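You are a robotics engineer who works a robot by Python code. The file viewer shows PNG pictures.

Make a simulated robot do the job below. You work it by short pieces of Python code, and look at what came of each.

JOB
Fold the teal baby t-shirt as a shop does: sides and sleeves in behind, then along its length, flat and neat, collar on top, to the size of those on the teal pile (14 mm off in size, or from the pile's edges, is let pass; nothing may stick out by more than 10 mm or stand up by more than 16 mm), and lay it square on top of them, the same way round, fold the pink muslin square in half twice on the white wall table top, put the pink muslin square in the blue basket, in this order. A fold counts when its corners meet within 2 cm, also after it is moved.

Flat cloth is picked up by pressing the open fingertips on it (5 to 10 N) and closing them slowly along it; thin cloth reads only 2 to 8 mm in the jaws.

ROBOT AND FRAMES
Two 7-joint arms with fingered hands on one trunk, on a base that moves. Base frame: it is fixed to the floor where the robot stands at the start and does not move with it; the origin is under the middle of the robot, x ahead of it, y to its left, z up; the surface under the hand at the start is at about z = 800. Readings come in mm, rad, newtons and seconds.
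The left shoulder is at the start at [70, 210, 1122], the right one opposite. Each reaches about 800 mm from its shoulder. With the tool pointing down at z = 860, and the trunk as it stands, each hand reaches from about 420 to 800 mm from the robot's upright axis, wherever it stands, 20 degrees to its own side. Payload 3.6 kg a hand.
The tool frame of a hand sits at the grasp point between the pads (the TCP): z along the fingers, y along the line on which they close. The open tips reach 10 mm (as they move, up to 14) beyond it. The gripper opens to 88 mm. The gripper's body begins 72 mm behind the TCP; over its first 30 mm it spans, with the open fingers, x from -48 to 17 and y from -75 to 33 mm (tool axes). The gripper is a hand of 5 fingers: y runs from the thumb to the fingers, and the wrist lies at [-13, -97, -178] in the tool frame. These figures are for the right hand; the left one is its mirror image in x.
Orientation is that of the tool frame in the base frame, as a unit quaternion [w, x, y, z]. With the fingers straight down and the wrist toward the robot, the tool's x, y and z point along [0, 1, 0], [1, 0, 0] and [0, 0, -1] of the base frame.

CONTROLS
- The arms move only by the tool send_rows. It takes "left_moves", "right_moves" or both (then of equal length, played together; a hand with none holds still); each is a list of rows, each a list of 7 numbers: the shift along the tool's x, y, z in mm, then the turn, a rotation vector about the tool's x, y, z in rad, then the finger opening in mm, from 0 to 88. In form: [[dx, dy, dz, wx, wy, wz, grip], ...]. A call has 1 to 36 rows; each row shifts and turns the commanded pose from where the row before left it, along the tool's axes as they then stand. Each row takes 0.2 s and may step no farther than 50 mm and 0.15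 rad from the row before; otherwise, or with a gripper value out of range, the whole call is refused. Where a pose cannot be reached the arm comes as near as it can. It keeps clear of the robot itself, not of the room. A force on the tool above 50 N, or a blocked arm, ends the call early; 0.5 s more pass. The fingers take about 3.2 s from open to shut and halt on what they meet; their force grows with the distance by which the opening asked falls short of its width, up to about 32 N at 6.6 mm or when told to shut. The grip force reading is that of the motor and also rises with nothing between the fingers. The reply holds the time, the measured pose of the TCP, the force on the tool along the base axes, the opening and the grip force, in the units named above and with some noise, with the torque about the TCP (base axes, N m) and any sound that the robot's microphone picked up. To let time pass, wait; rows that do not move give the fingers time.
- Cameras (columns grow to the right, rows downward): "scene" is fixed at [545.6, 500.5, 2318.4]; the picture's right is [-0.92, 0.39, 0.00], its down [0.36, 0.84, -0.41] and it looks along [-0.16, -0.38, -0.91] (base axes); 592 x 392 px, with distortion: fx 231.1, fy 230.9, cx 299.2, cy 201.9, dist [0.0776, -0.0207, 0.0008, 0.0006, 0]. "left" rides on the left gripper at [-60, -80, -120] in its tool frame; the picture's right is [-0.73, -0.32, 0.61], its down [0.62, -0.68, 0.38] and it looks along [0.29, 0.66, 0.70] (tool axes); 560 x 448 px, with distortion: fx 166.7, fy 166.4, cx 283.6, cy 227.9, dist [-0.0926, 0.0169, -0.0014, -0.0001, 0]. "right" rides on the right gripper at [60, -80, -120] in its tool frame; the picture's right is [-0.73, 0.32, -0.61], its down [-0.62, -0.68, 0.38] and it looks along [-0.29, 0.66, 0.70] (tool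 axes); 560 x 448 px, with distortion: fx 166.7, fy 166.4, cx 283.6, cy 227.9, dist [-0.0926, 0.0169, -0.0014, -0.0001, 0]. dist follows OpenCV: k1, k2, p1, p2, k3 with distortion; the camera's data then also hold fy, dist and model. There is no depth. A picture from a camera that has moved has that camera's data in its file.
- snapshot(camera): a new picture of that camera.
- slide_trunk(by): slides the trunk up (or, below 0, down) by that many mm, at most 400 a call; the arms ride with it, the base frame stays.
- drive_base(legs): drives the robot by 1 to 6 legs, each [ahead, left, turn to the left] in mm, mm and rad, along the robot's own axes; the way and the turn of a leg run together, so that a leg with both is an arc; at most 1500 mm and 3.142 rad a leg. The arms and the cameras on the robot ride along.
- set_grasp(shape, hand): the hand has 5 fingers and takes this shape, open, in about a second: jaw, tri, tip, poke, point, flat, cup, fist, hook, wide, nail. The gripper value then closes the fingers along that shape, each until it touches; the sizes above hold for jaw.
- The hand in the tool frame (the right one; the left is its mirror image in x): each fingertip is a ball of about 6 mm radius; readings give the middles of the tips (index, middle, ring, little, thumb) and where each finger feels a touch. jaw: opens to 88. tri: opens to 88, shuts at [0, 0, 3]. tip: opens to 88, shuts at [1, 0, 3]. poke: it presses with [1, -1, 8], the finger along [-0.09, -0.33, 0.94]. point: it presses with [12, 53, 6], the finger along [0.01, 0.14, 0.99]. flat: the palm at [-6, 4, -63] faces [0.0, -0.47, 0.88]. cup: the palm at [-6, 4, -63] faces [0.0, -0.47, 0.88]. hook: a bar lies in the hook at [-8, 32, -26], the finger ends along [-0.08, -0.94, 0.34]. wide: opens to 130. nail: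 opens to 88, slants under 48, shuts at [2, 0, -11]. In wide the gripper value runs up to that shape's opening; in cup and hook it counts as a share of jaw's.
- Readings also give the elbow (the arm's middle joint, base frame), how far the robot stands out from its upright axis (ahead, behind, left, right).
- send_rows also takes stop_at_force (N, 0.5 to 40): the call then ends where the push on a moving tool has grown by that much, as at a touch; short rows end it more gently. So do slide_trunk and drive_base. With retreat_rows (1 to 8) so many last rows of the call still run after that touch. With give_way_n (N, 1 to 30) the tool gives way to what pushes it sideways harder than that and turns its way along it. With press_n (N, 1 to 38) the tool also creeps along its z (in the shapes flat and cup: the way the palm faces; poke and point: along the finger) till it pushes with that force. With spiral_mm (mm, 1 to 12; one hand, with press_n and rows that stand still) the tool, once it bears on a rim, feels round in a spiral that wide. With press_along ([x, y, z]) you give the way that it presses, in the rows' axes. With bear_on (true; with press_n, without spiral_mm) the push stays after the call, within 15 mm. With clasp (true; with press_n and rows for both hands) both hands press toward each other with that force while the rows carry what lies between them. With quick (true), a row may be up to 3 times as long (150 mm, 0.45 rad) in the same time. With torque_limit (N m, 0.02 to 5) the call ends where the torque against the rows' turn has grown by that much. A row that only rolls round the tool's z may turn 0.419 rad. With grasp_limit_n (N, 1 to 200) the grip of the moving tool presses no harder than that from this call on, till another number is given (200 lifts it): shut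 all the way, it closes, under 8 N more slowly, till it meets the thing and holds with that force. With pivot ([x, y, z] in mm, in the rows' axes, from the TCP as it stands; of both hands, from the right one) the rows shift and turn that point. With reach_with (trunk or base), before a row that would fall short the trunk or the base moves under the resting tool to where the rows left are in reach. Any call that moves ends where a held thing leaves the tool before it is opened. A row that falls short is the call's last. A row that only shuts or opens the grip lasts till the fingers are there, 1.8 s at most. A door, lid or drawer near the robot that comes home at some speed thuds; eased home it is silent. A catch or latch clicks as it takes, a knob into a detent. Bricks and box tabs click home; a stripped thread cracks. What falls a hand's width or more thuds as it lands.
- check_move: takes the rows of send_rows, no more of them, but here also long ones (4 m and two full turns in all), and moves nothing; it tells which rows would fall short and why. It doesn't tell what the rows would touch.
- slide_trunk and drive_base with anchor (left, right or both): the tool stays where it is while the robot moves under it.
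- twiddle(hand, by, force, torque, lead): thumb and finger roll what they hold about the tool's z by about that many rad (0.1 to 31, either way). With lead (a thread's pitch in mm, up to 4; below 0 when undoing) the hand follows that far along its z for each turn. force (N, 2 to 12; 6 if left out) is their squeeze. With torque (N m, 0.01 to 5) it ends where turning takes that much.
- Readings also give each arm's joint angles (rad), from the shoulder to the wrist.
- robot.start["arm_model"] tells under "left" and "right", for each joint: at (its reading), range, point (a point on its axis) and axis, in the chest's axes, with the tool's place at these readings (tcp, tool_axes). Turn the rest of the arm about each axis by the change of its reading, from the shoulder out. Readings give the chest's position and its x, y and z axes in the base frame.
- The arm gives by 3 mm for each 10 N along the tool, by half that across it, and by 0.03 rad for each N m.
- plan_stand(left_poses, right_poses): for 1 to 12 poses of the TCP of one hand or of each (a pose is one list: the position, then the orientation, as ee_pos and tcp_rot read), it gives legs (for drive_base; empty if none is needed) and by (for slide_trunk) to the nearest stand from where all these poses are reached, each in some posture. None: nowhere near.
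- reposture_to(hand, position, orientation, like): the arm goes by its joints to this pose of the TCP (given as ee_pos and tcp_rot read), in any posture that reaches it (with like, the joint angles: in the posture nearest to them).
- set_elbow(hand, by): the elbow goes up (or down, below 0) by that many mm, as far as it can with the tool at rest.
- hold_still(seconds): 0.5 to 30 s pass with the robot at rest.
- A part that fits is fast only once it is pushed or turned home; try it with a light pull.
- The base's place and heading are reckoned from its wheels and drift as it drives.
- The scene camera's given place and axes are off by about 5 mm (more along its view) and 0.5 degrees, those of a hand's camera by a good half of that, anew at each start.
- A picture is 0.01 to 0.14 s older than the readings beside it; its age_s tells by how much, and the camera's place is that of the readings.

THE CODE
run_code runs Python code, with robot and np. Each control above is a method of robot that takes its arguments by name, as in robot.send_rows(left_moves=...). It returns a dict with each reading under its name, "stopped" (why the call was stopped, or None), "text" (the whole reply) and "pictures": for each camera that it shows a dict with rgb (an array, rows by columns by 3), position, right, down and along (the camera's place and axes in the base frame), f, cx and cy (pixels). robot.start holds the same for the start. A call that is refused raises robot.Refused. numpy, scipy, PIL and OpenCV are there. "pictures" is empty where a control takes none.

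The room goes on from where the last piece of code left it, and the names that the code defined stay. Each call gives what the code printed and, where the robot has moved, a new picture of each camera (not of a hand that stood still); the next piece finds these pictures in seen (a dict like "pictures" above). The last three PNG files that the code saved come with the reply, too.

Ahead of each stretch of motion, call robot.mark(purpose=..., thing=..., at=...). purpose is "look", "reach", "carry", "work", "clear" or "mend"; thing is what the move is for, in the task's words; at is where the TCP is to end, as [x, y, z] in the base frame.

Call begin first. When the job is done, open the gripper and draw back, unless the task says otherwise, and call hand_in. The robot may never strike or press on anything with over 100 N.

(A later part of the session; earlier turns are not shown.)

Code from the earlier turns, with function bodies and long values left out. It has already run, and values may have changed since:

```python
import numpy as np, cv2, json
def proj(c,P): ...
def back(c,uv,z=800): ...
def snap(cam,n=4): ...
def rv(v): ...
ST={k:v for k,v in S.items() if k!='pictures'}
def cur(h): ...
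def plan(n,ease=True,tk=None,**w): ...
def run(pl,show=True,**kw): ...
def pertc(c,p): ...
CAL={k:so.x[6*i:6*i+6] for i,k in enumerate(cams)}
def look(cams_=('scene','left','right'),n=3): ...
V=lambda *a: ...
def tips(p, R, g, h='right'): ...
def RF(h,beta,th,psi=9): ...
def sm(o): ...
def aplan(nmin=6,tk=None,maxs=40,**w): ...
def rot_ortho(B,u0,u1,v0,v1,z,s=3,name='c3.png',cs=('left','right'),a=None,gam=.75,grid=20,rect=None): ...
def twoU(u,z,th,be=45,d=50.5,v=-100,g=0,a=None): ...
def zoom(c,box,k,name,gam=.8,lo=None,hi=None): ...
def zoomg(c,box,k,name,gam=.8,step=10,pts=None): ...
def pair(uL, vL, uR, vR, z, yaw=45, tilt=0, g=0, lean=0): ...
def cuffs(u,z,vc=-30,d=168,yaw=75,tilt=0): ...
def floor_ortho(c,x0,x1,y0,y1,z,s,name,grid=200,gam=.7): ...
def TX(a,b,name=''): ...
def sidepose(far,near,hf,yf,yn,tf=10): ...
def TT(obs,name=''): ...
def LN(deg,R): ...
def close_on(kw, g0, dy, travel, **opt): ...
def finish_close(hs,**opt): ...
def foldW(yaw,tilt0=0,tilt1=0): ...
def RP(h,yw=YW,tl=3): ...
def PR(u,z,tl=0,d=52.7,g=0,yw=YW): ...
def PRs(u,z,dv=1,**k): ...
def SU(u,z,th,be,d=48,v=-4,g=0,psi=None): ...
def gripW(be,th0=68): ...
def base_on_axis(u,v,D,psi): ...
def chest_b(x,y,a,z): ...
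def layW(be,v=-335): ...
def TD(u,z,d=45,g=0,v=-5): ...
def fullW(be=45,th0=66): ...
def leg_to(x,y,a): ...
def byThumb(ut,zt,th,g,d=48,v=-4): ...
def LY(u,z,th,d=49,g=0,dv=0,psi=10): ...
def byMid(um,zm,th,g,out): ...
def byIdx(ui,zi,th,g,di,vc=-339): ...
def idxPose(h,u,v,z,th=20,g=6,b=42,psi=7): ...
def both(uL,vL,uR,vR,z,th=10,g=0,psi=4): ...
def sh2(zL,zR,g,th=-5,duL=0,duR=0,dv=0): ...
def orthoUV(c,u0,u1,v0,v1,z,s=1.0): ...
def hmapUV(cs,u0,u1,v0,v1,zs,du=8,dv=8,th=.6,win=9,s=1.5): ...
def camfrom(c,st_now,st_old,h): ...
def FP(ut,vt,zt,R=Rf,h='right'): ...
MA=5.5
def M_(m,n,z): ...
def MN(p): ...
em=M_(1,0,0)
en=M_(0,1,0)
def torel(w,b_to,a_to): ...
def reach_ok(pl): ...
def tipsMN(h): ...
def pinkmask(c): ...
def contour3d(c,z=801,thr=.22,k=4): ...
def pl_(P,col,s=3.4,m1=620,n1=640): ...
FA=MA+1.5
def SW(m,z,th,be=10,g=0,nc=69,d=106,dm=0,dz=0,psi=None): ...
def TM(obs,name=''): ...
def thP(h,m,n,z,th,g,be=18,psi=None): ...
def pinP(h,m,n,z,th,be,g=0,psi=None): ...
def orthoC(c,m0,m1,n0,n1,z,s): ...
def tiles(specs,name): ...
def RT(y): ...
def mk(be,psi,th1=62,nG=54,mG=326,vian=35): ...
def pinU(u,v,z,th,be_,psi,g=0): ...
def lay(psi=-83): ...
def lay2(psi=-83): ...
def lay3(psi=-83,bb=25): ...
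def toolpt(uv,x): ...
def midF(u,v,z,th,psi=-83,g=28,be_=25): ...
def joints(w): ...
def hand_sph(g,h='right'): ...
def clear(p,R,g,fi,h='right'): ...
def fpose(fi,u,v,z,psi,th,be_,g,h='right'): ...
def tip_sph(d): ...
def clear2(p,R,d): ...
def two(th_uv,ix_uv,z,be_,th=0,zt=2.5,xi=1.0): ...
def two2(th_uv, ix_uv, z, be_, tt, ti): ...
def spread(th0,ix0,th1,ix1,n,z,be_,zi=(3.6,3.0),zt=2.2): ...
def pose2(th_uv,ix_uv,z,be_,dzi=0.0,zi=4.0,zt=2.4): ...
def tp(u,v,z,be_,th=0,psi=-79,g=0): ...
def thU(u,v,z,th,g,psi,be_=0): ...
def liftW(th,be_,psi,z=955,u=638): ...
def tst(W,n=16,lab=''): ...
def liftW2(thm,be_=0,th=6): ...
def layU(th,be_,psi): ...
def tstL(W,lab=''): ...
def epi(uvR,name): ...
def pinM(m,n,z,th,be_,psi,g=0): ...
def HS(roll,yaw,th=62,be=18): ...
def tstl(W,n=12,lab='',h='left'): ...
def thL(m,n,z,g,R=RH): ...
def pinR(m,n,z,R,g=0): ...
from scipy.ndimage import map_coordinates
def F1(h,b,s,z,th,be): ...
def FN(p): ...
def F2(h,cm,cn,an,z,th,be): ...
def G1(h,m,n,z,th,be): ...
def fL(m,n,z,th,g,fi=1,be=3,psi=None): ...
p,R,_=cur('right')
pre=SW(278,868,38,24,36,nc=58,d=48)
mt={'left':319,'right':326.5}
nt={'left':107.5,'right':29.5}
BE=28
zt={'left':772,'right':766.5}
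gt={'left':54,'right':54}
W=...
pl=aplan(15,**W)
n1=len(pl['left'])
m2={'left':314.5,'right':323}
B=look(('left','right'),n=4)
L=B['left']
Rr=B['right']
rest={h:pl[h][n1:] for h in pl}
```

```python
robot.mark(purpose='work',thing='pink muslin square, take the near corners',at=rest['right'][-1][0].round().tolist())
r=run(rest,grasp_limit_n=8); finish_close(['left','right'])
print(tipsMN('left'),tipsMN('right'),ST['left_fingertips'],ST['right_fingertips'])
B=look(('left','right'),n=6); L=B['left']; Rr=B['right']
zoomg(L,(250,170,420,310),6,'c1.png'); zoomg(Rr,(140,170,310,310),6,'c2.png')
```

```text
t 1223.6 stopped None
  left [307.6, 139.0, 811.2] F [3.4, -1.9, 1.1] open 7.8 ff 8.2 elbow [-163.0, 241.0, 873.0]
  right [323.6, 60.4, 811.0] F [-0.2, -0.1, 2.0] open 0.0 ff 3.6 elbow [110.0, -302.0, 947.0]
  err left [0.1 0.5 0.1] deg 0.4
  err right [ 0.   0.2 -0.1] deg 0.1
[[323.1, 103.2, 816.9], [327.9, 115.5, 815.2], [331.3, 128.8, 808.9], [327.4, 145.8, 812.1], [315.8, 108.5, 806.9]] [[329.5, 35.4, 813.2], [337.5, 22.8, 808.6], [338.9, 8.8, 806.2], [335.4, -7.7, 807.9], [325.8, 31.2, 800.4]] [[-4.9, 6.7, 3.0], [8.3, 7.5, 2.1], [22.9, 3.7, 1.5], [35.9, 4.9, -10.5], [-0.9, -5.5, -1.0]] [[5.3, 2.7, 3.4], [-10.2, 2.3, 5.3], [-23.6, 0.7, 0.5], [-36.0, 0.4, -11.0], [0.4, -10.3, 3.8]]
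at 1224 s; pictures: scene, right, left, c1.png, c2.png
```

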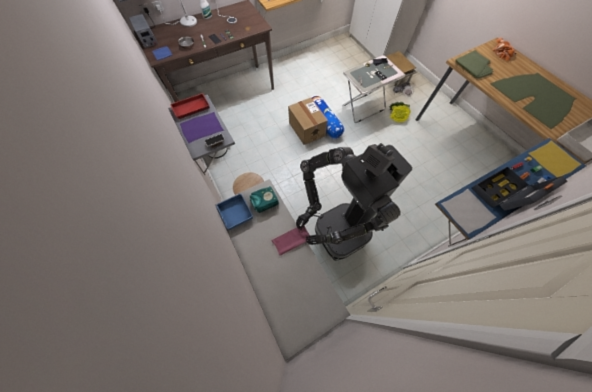

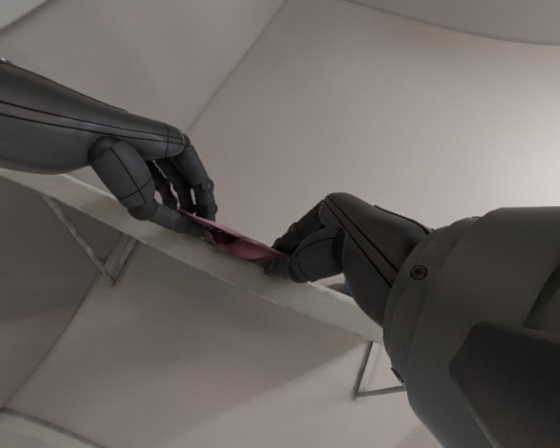

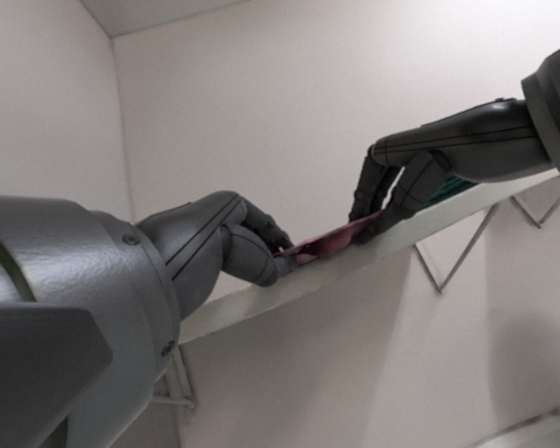

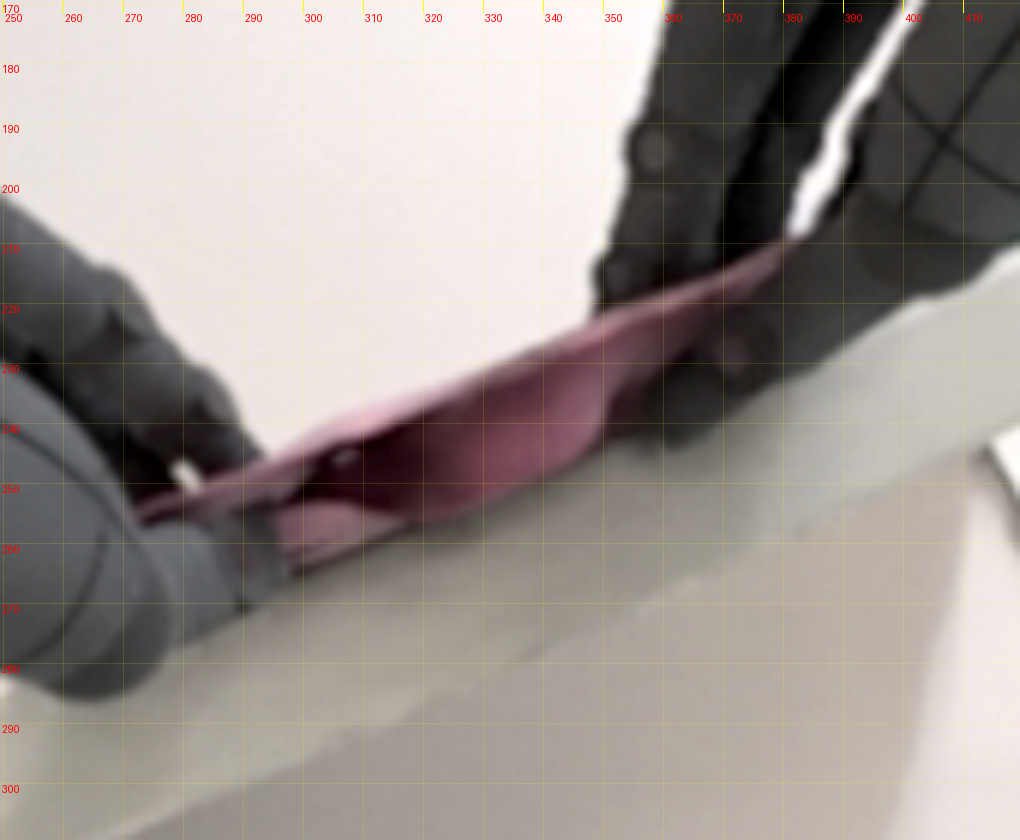

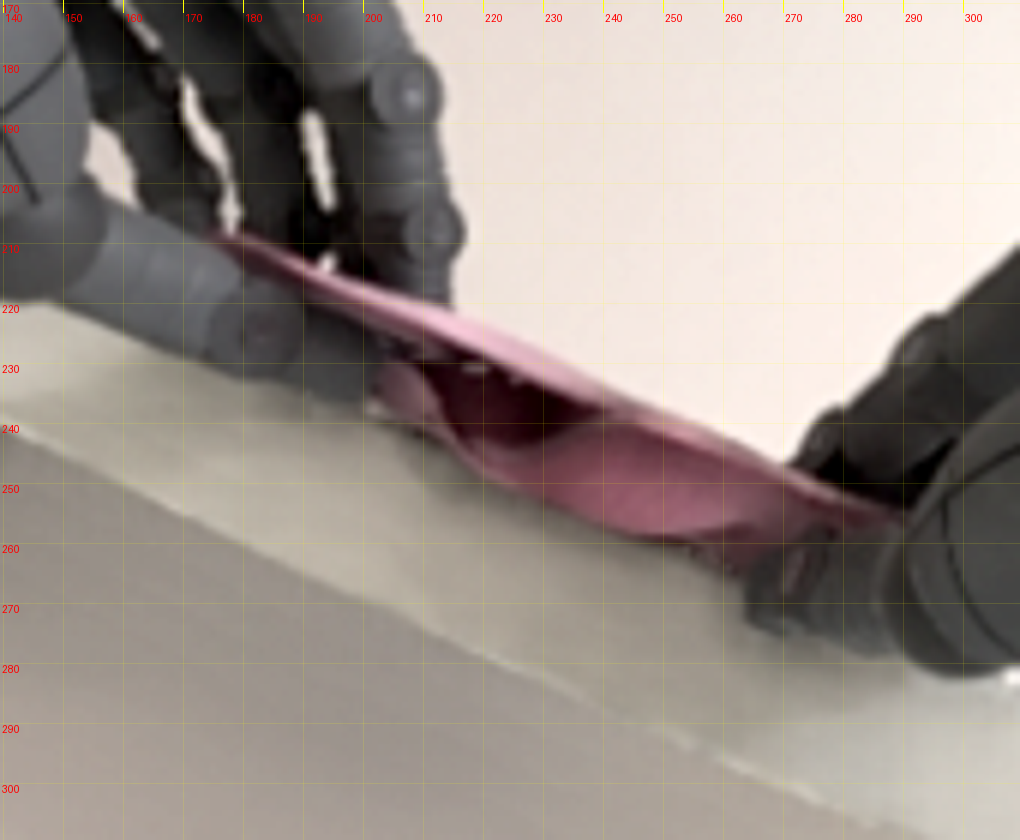

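```python
W={'left':[pinP('left',331,107.5,834,46,28)],'right':[pinP('right',340,29.5,834,46,28)]}
pl=plan(7,**W)
for h in pl: pl[h]=[cur(h)]*4+pl[h]
assert reach_ok(pl)
robot.mark(purpose='work',thing='pink muslin square, second fold',at=M_(525,26,822).round().tolist())
r=run(pl,grasp_limit_n=9); finish_close(['left','right'])
print(tipsMN('left'),tipsMN('right'),ST['left_fingertips'],ST['right_fingertips'])
B=look(n=6); L=B['left']; Rr=B['right']
zoomg(L,(250,170,420,330),6,'c1.png'); zoomg(Rr,(140,170,310,330),6,'c2.png')
rot_ortho(B,280,600,-60,200,802,s=2,name='c3.png',cs=('left','right','scene'),a=MA)
```

```text
t 1226.2 stopped None
  left [316.3, 140.0, 836.2] F [2.1, -1.7, -0.5] open 6.1 ff 8.8 elbow [-147.0, 310.0, 873.0]
  right [332.8, 60.2, 836.0] F [-0.1, 0.2, 1.1] open 0.0 ff 3.9 elbow [118.0, -325.0, 971.0]
  err left [-0.5 -0.1  0.1] deg 0.2
  err right [-0.8  0.2 -0.1] deg 0.4
[[333.2, 103.1, 840.9], [337.4, 116.5, 836.9], [337.8, 129.2, 830.3], [336.1, 145.6, 833.5], [325.2, 108.4, 832.1]] [[339.1, 34.4, 837.6], [344.8, 23.4, 831.5], [345.5, 8.2, 827.2], [343.3, -8.8, 831.5], [332.1, 30.0, 826.4]] [[-5.3, 6.7, 3.0], [9.3, 7.0, 2.1], [22.9, 2.8, 0.6], [35.9, 4.1, -9.9], [-0.2, -5.1, 0.8]] [[5.3, 2.7, 3.4], [-8.3, 2.1, 5.4], [-23.2, -0.8, 1.2], [-36.0, 0.4, -11.0], [0.4, -10.3, 3.8]]
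at 1226 s; pictures: scene, right, left, c1.png, c2.png, c3.png
```

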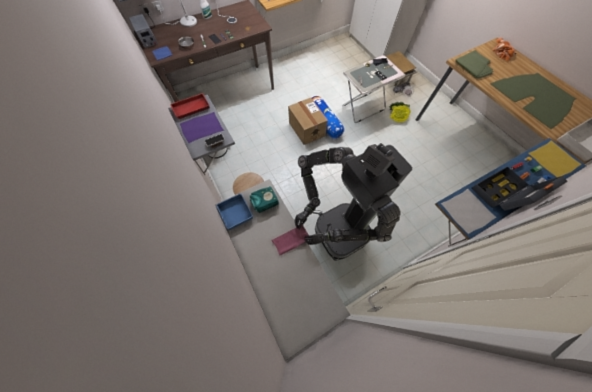

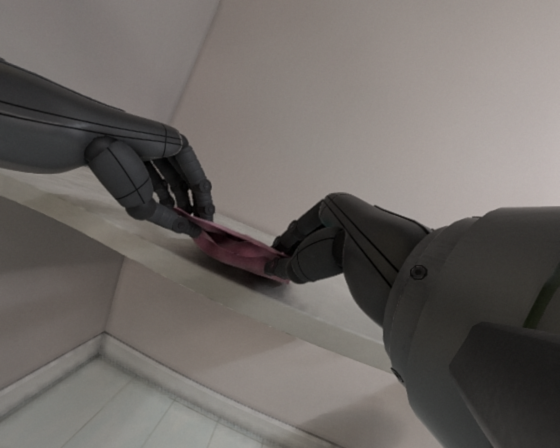

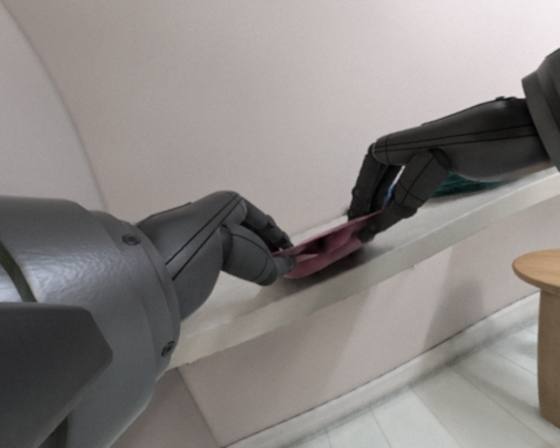

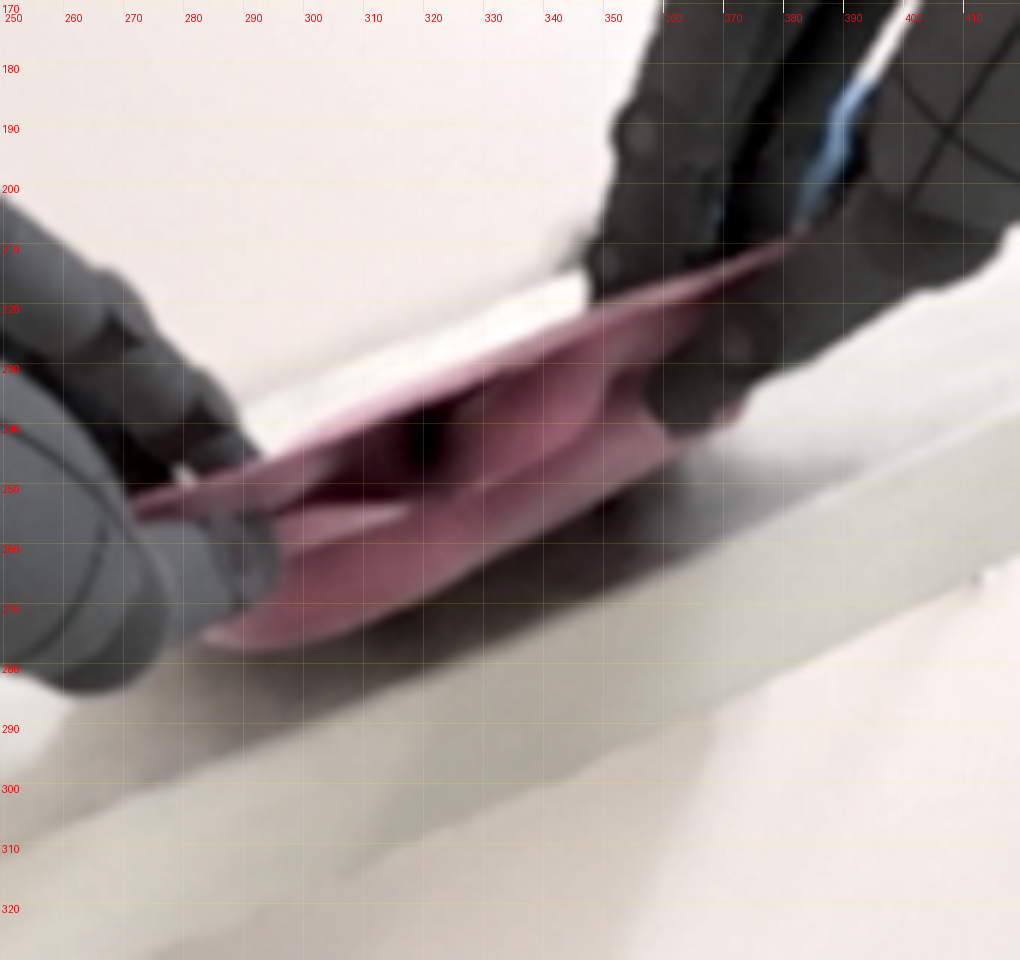

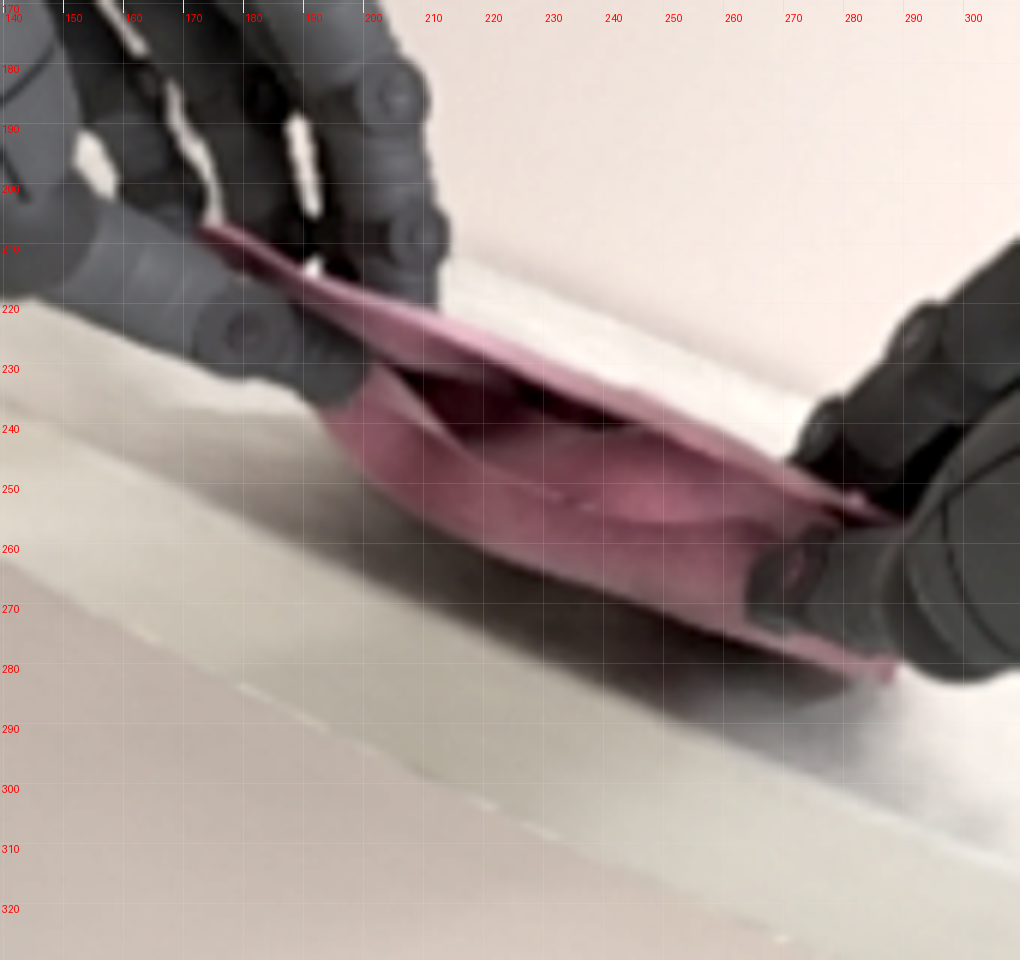

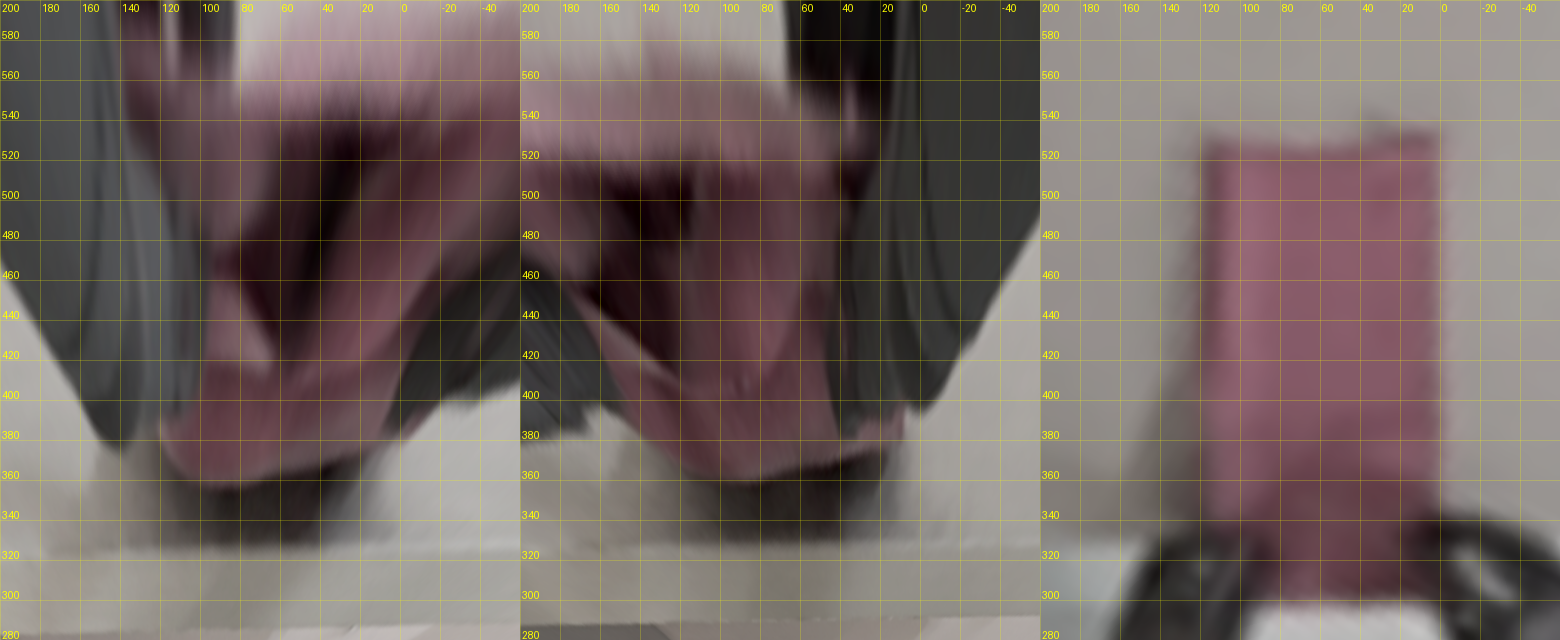

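```python
path=[(352,858,28,28),(388,880,10,27),(425,885,0,26)]
W={'left':[],'right':[]}
for i,(m,z,th,be) in enumerate(path):
    dm=4
    W['left'].append(pinP('left',m-dm,107,z,th,be,psi=FA-.5*i)); W['right'].append(pinP('right',m+dm,29,z,th,be,psi=FA-.5*i))
pl=aplan(13,**W); print(len(pl['left']))
assert reach_ok(pl)
r=run(pl)
print(tipsMN('left'),tipsMN('right'),ST['right_fingertips'])
B=look(n=6); L=B['left']; Rr=B['right']
rot_ortho(B,380,600,-40,170,803,s=2.6,name='c3.png',cs=('left','right','scene'),a=MA)
zoomg(L,(260,160,440,340),6,'c1.png'); zoomg(Rr,(130,160,310,340),6,'c2.png')
```

```text
13
t 1229.4 stopped None
  left [409.0, 149.0, 887.9] F [0.7, -1.0, -0.3] open 6.1 ff 8.9 elbow [67.0, 369.0, 935.0]
  right [425.1, 68.4, 887.7] F [-0.5, 0.2, 0.6] open 0.0 ff 4.4 elbow [219.0, -295.0, 1090.0]
  err left [ 0.4  0.6 -0.2] deg 0.2
  err right [ 0.7 -0.1 -0.4] deg 0.3
[[428.1, 103.1, 887.5], [428.5, 115.7, 882.3], [424.0, 129.4, 877.3], [425.2, 145.7, 880.9], [416.3, 108.5, 887.3]] [[431.8, 33.6, 886.7], [431.1, 21.2, 878.9], [428.9, 6.6, 878.2], [430.5, -9.8, 881.8], [419.2, 29.1, 884.1]] [[5.2, 2.2, 3.6], [-9.4, 1.4, 5.2], [-22.8, -1.0, -0.6], [-36.0, 0.4, -11.0], [0.1, -10.5, 4.1]]
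at 1230 s; pictures: scene, right, left, c3.png, c1.png, c2.png
```

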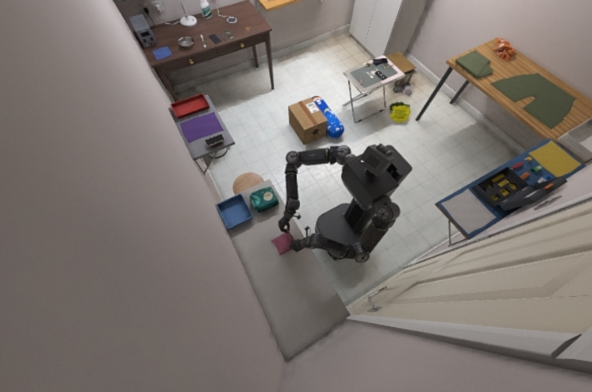

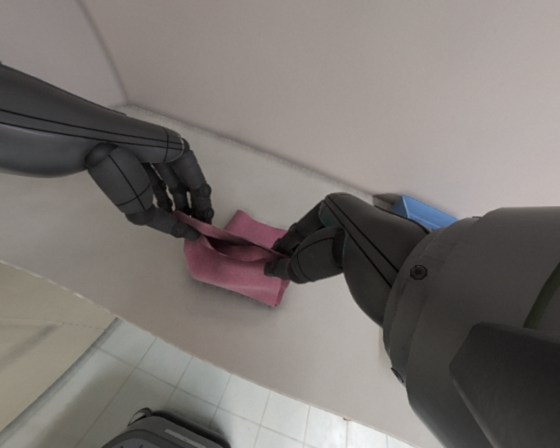

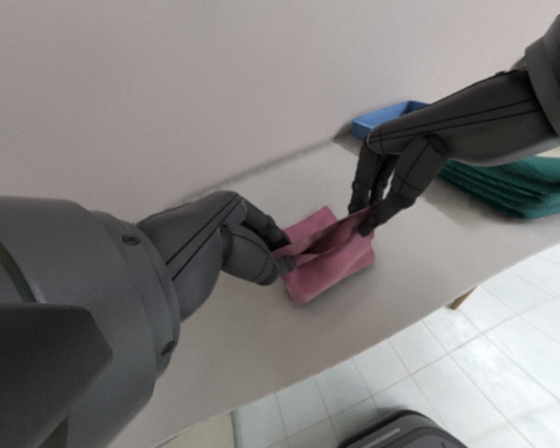

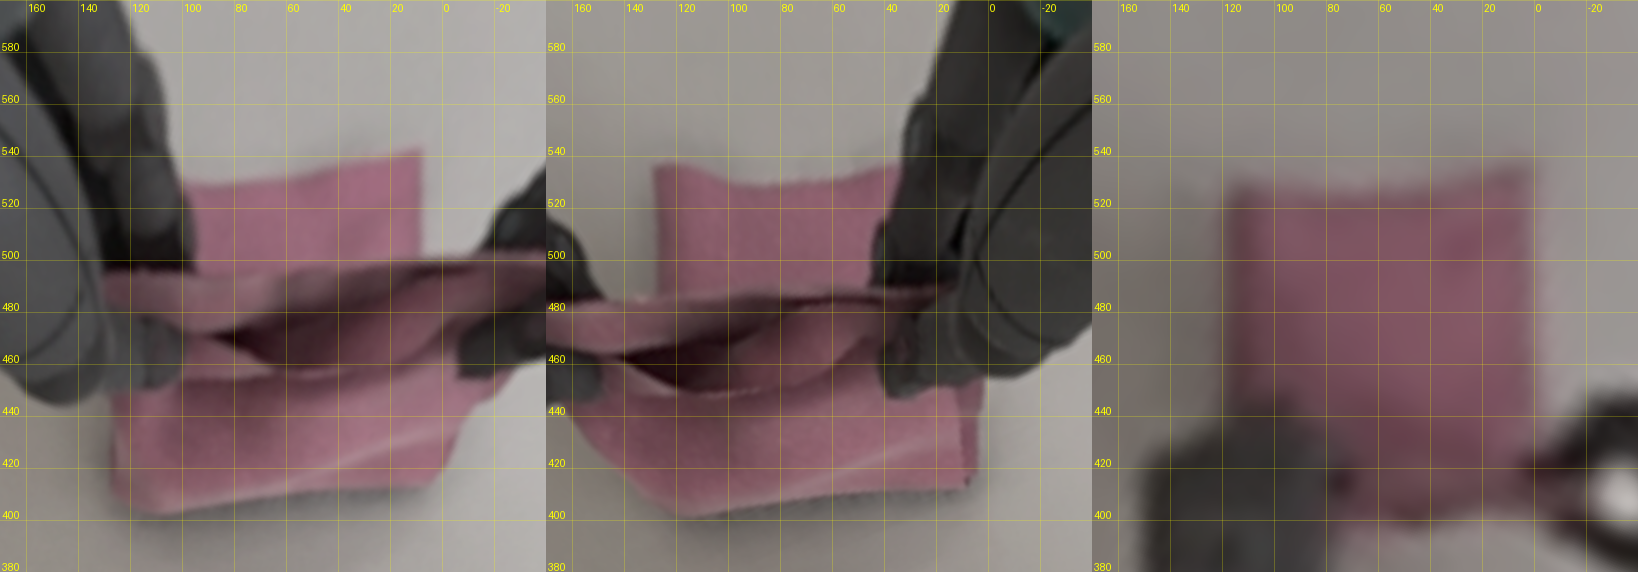

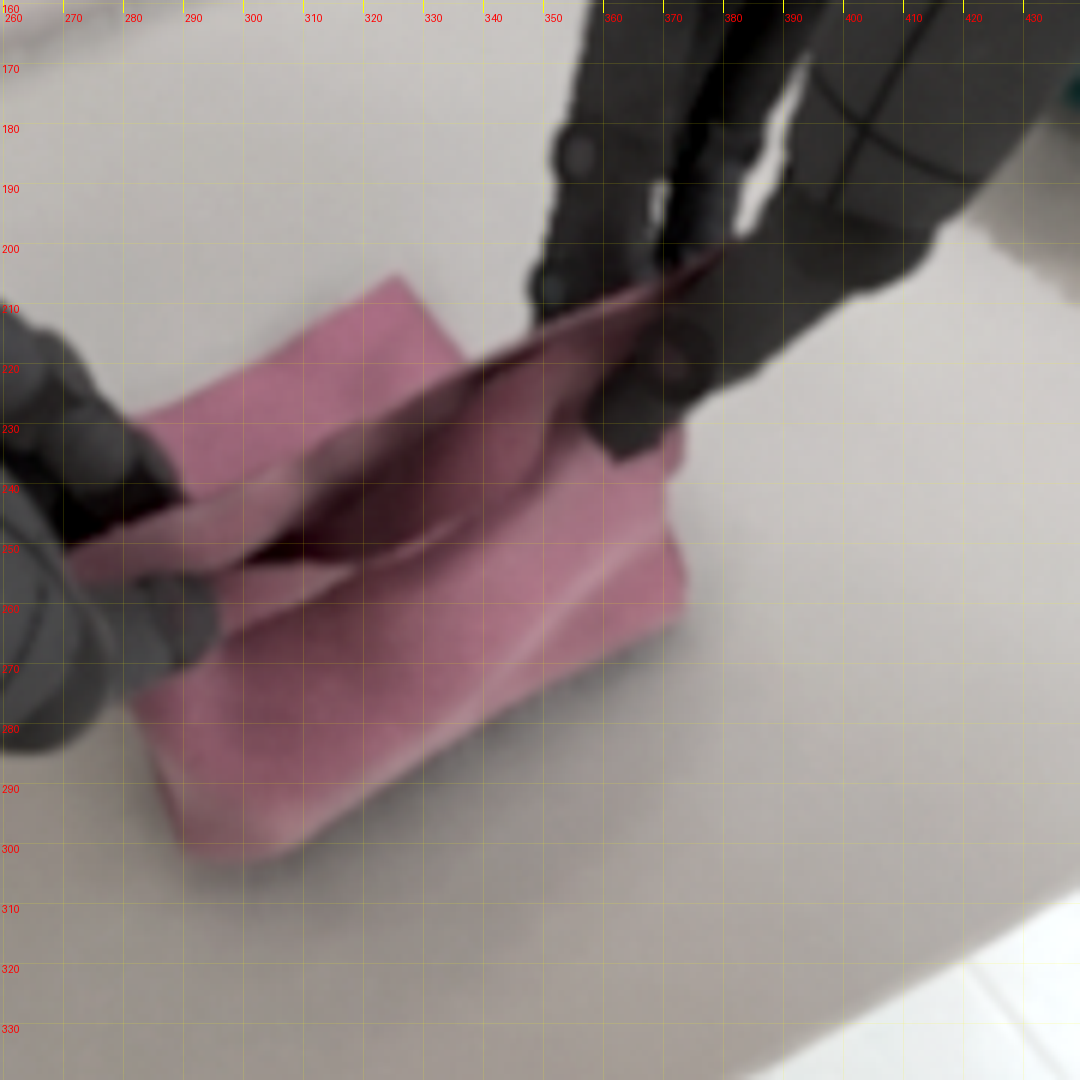

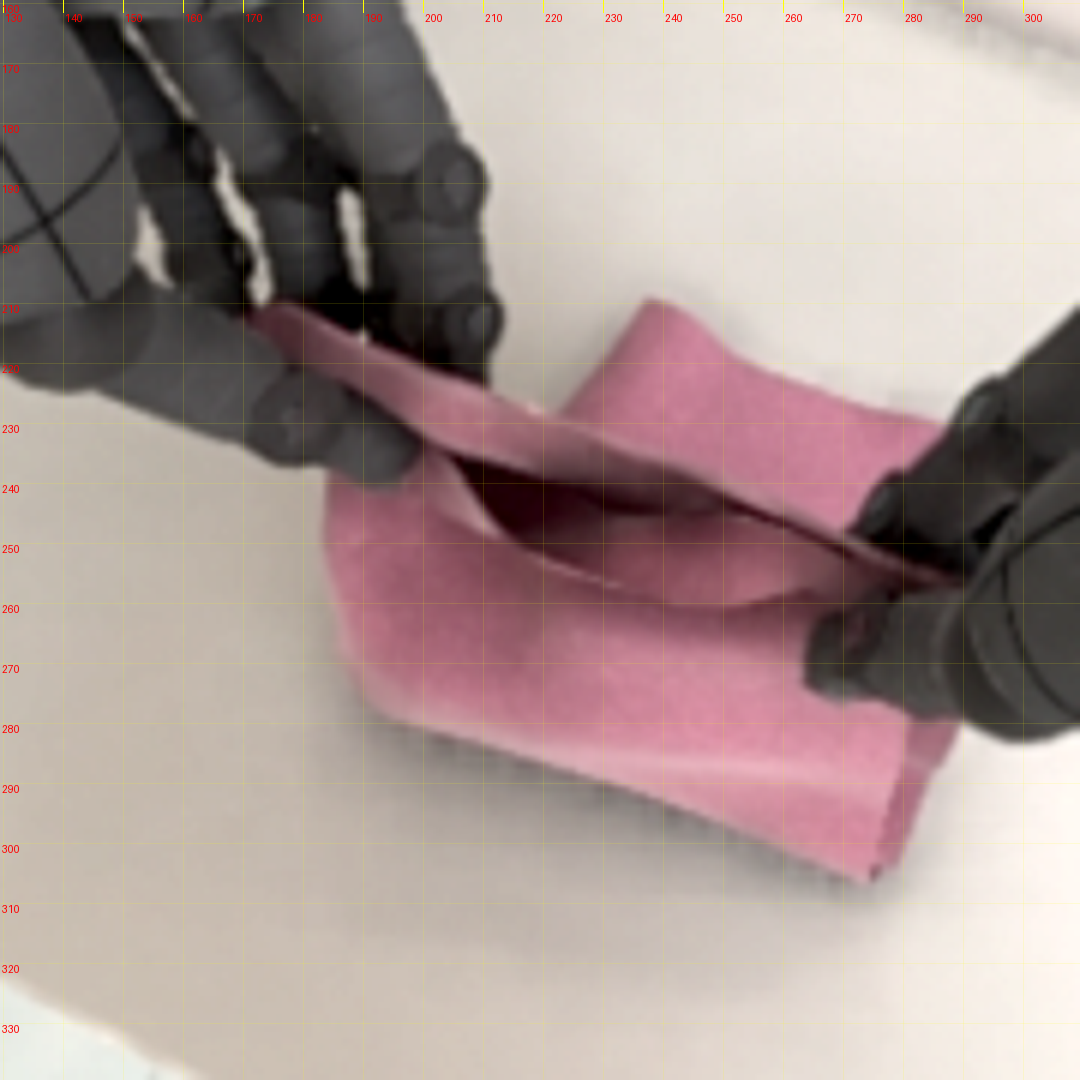

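```python
path=[(447,892,-4,26),(477,875,-9,25),(499,849,-13,25),(509,828,-15,25)]
W={'left':[],'right':[]}
for i,(m,z,th,be) in enumerate(path):
    dm=3
    W['left'].append(pinP('left',m-dm,108,z,th,be,psi=FA)); W['right'].append(pinP('right',m+dm+2,29.5,z,th,be,psi=FA))
pl=aplan(14,**W); print(len(pl['left']))
assert reach_ok(pl)
r=run(pl)
print(tipsMN('left'),tipsMN('right'),ST['right_fingertips'])
B=look(n=8); L=B['left']; Rr=B['right']
rot_ortho(B,380,600,-40,170,803,s=2.6,name='c3.png',cs=('left','right'),a=MA)
zoomg(L,(260,180,470,390),5,'c1.png'); zoomg(Rr,(100,180,310,390),5,'c2.png')
```

```text
14
t 1233.2 stopped None
  left [494.6, 157.2, 830.9] F [0.9, -0.9, -0.7] open 6.1 ff 9.1 elbow [151.0, 332.0, 1002.0]
  right [510.7, 77.6, 831.3] F [-0.1, 0.8, 1.6] open 0.0 ff 3.9 elbow [246.0, -199.0, 1078.0]
  err left [ 0.6 -0.4 -0.2] deg 0.4
  err right [0.9 0.3 0.2] deg 0.5
[[513.9, 103.2, 828.7], [512.8, 115.9, 823.9], [507.0, 129.6, 820.4], [508.9, 145.9, 824.0], [502.3, 108.4, 831.6]] [[517.5, 34.6, 829.7], [515.1, 22.0, 822.5], [513.0, 7.3, 822.7], [515.7, -9.0, 825.9], [504.7, 29.9, 830.4]] [[5.2, 2.2, 3.6], [-9.4, 1.4, 5.2], [-22.8, -1.0, -0.6], [-36.0, 0.4, -11.0], [0.1, -10.5, 4.1]]
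at 1233 s; pictures: scene, right, left, c3.png, c1.png, c2.png
```

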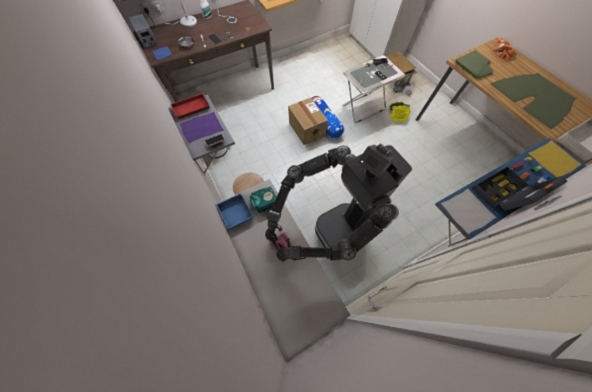

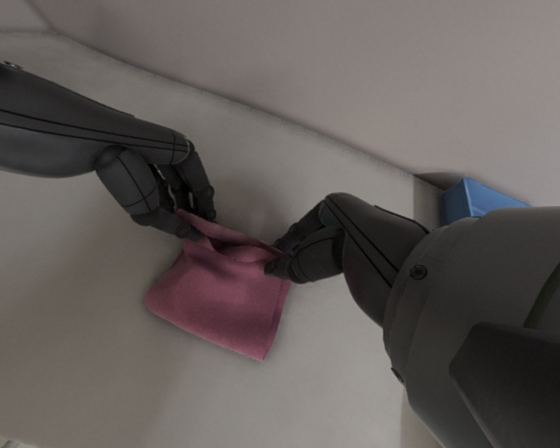

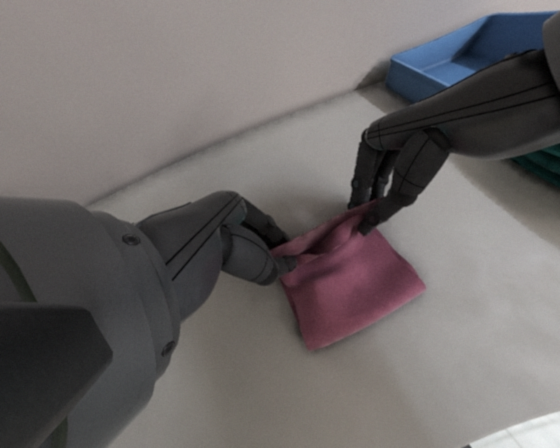

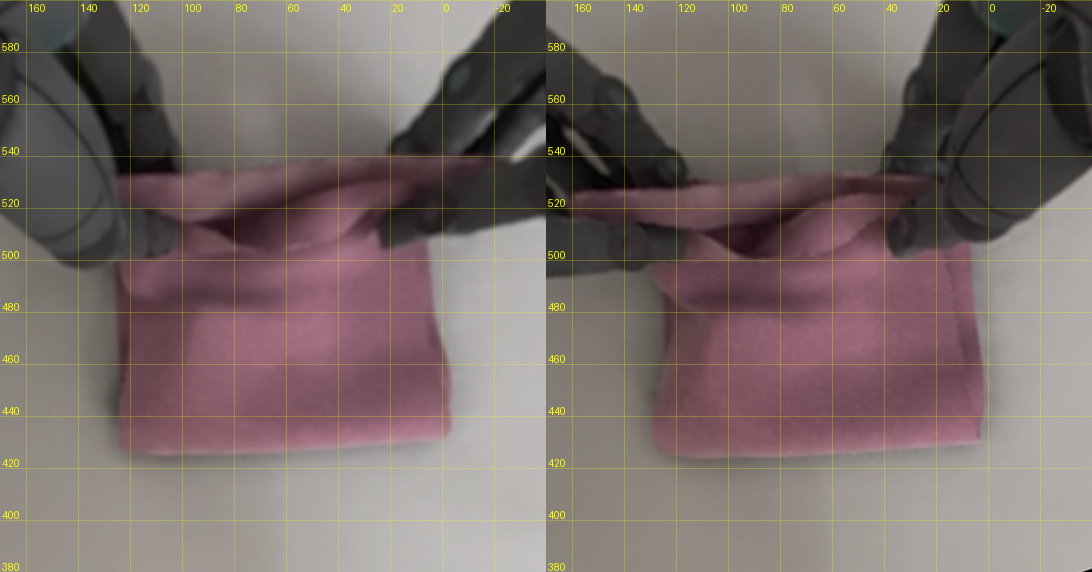

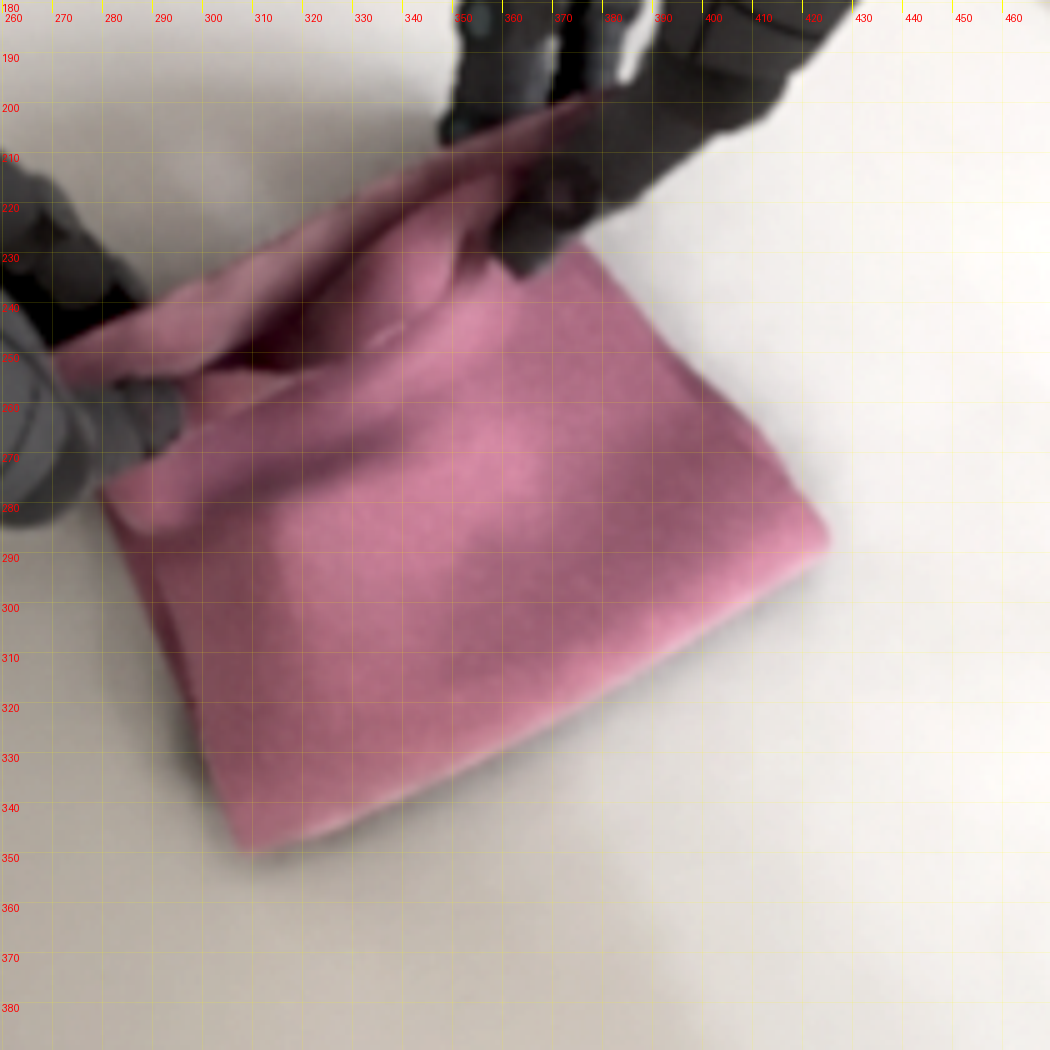

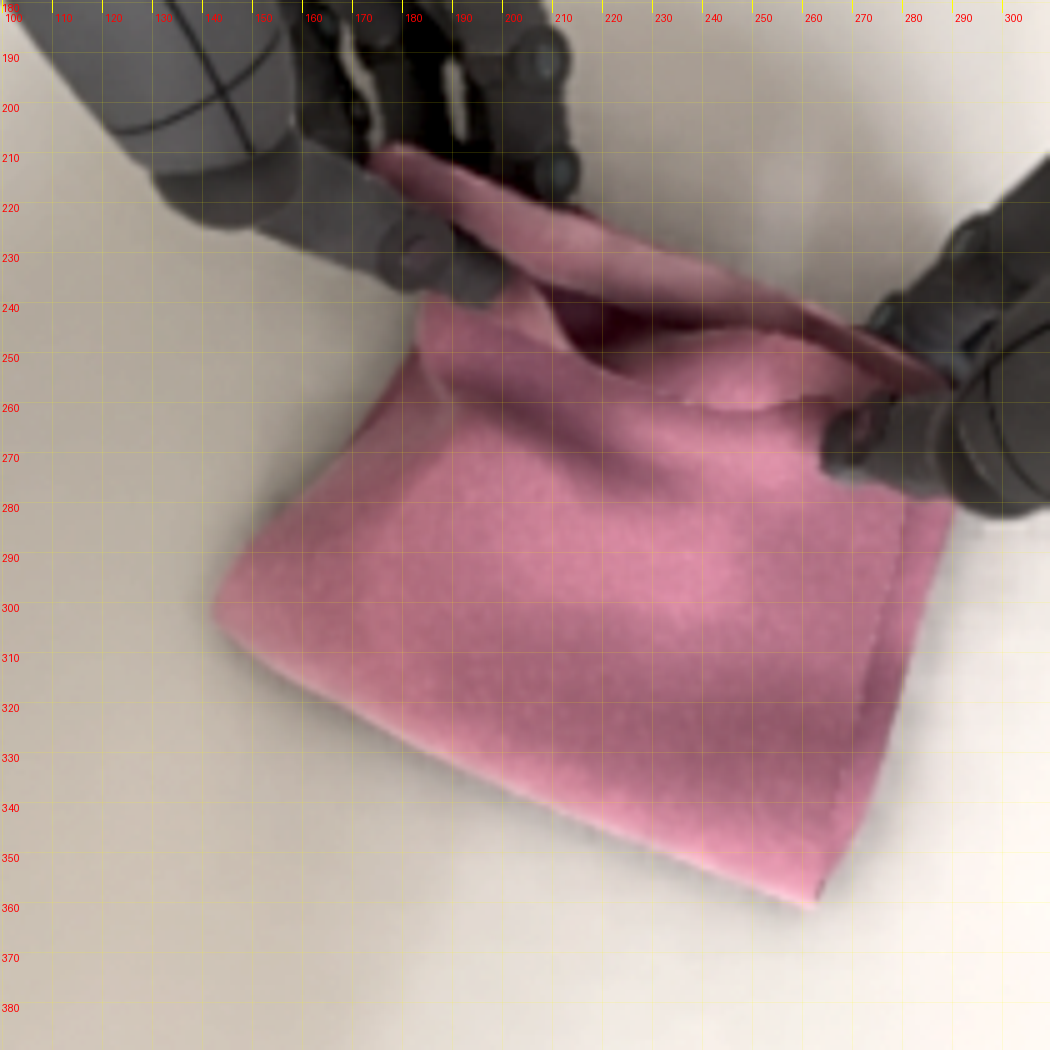

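```python
TM([(L,(381,198)),(Rr,(290,256))],'held corner R'); TM([(L,(269,250)),(Rr,(175,209))],'held tube L')
TM([(L,(425.5,288)),(Rr,(262.5,360))],'fold R'); TM([(L,(307,349)),(Rr,(142,302))],'fold L'); TM([(L,(279,277)),(Rr,(183,244))],'knee L')
mR=pinkmask(Rr)
prev=None;S=0
for uv in [(375,227),(383,237),(392,248),(401,257),(410,265),(418,276),(424,284)]:
    zs=np.arange(800,845,.25); P=np.array([back(L,np.array(uv,float),z)[0] for z in zs]); q=proj(Rr,P)
    v=map_coordinates(mR,[q[:,1],q[:,0]],order=1); ins=v>.2
    i=np.argmax(ins) if ins.any() else -1
    print(uv,np.round(MN(P[i]),1))
print(MN(L['position']),MN(Rr['position']))
S=pertc(snap('scene',16),CAL['scene'])
rot_ortho({'s':S},380,600,-40,170,803,s=4,name='c3.png',cs=('s',),a=MA,gam=.7)
pts=[M_(540,9,804),M_(535,128,806),M_(529,80,803),M_(533,45,803)]
zoomg(L,(260,180,400,290),8,'c1.png',pts=pts,gam=.6); zoomg(Rr,(160,180,310,300),7,'c2.png',pts=pts,gam=.6)
```

```text
held corner R [510.7  22.6 865.6] [[0.4, 0.6], [0.2, -0.7]]
held tube L [506.9 118.  863.2] [[1.1, 1.8], [0.7, -2.0]]
fold R [434.3   5.6 816.3] [[0.5, 0.5], [0.2, -0.8]]
fold L [429.2 123.3 810.2] [[0.3, 0.6], [0.4, -0.5]]
knee L [493.9 123.3 812.6] [[1.9, 2.9], [1.1, -3.2]]
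(375, 227) [507.3   7.6 805.8]
(383, 237) [493.8   6.3 805.2]
(392, 248) [479.6   4.9 805.2]
(401, 257) [467.7   4.  808.2]
(410, 265) [457.5   3.2 812. ]
(418, 276) [445.8   2.4 811.5]
(424, 284) [438.2   4.8 816.2]
[463.3 104.6 980.4] [472.   30.4 980.6]
at 1233 s; pictures: c3.png, c1.png, c2.png
```

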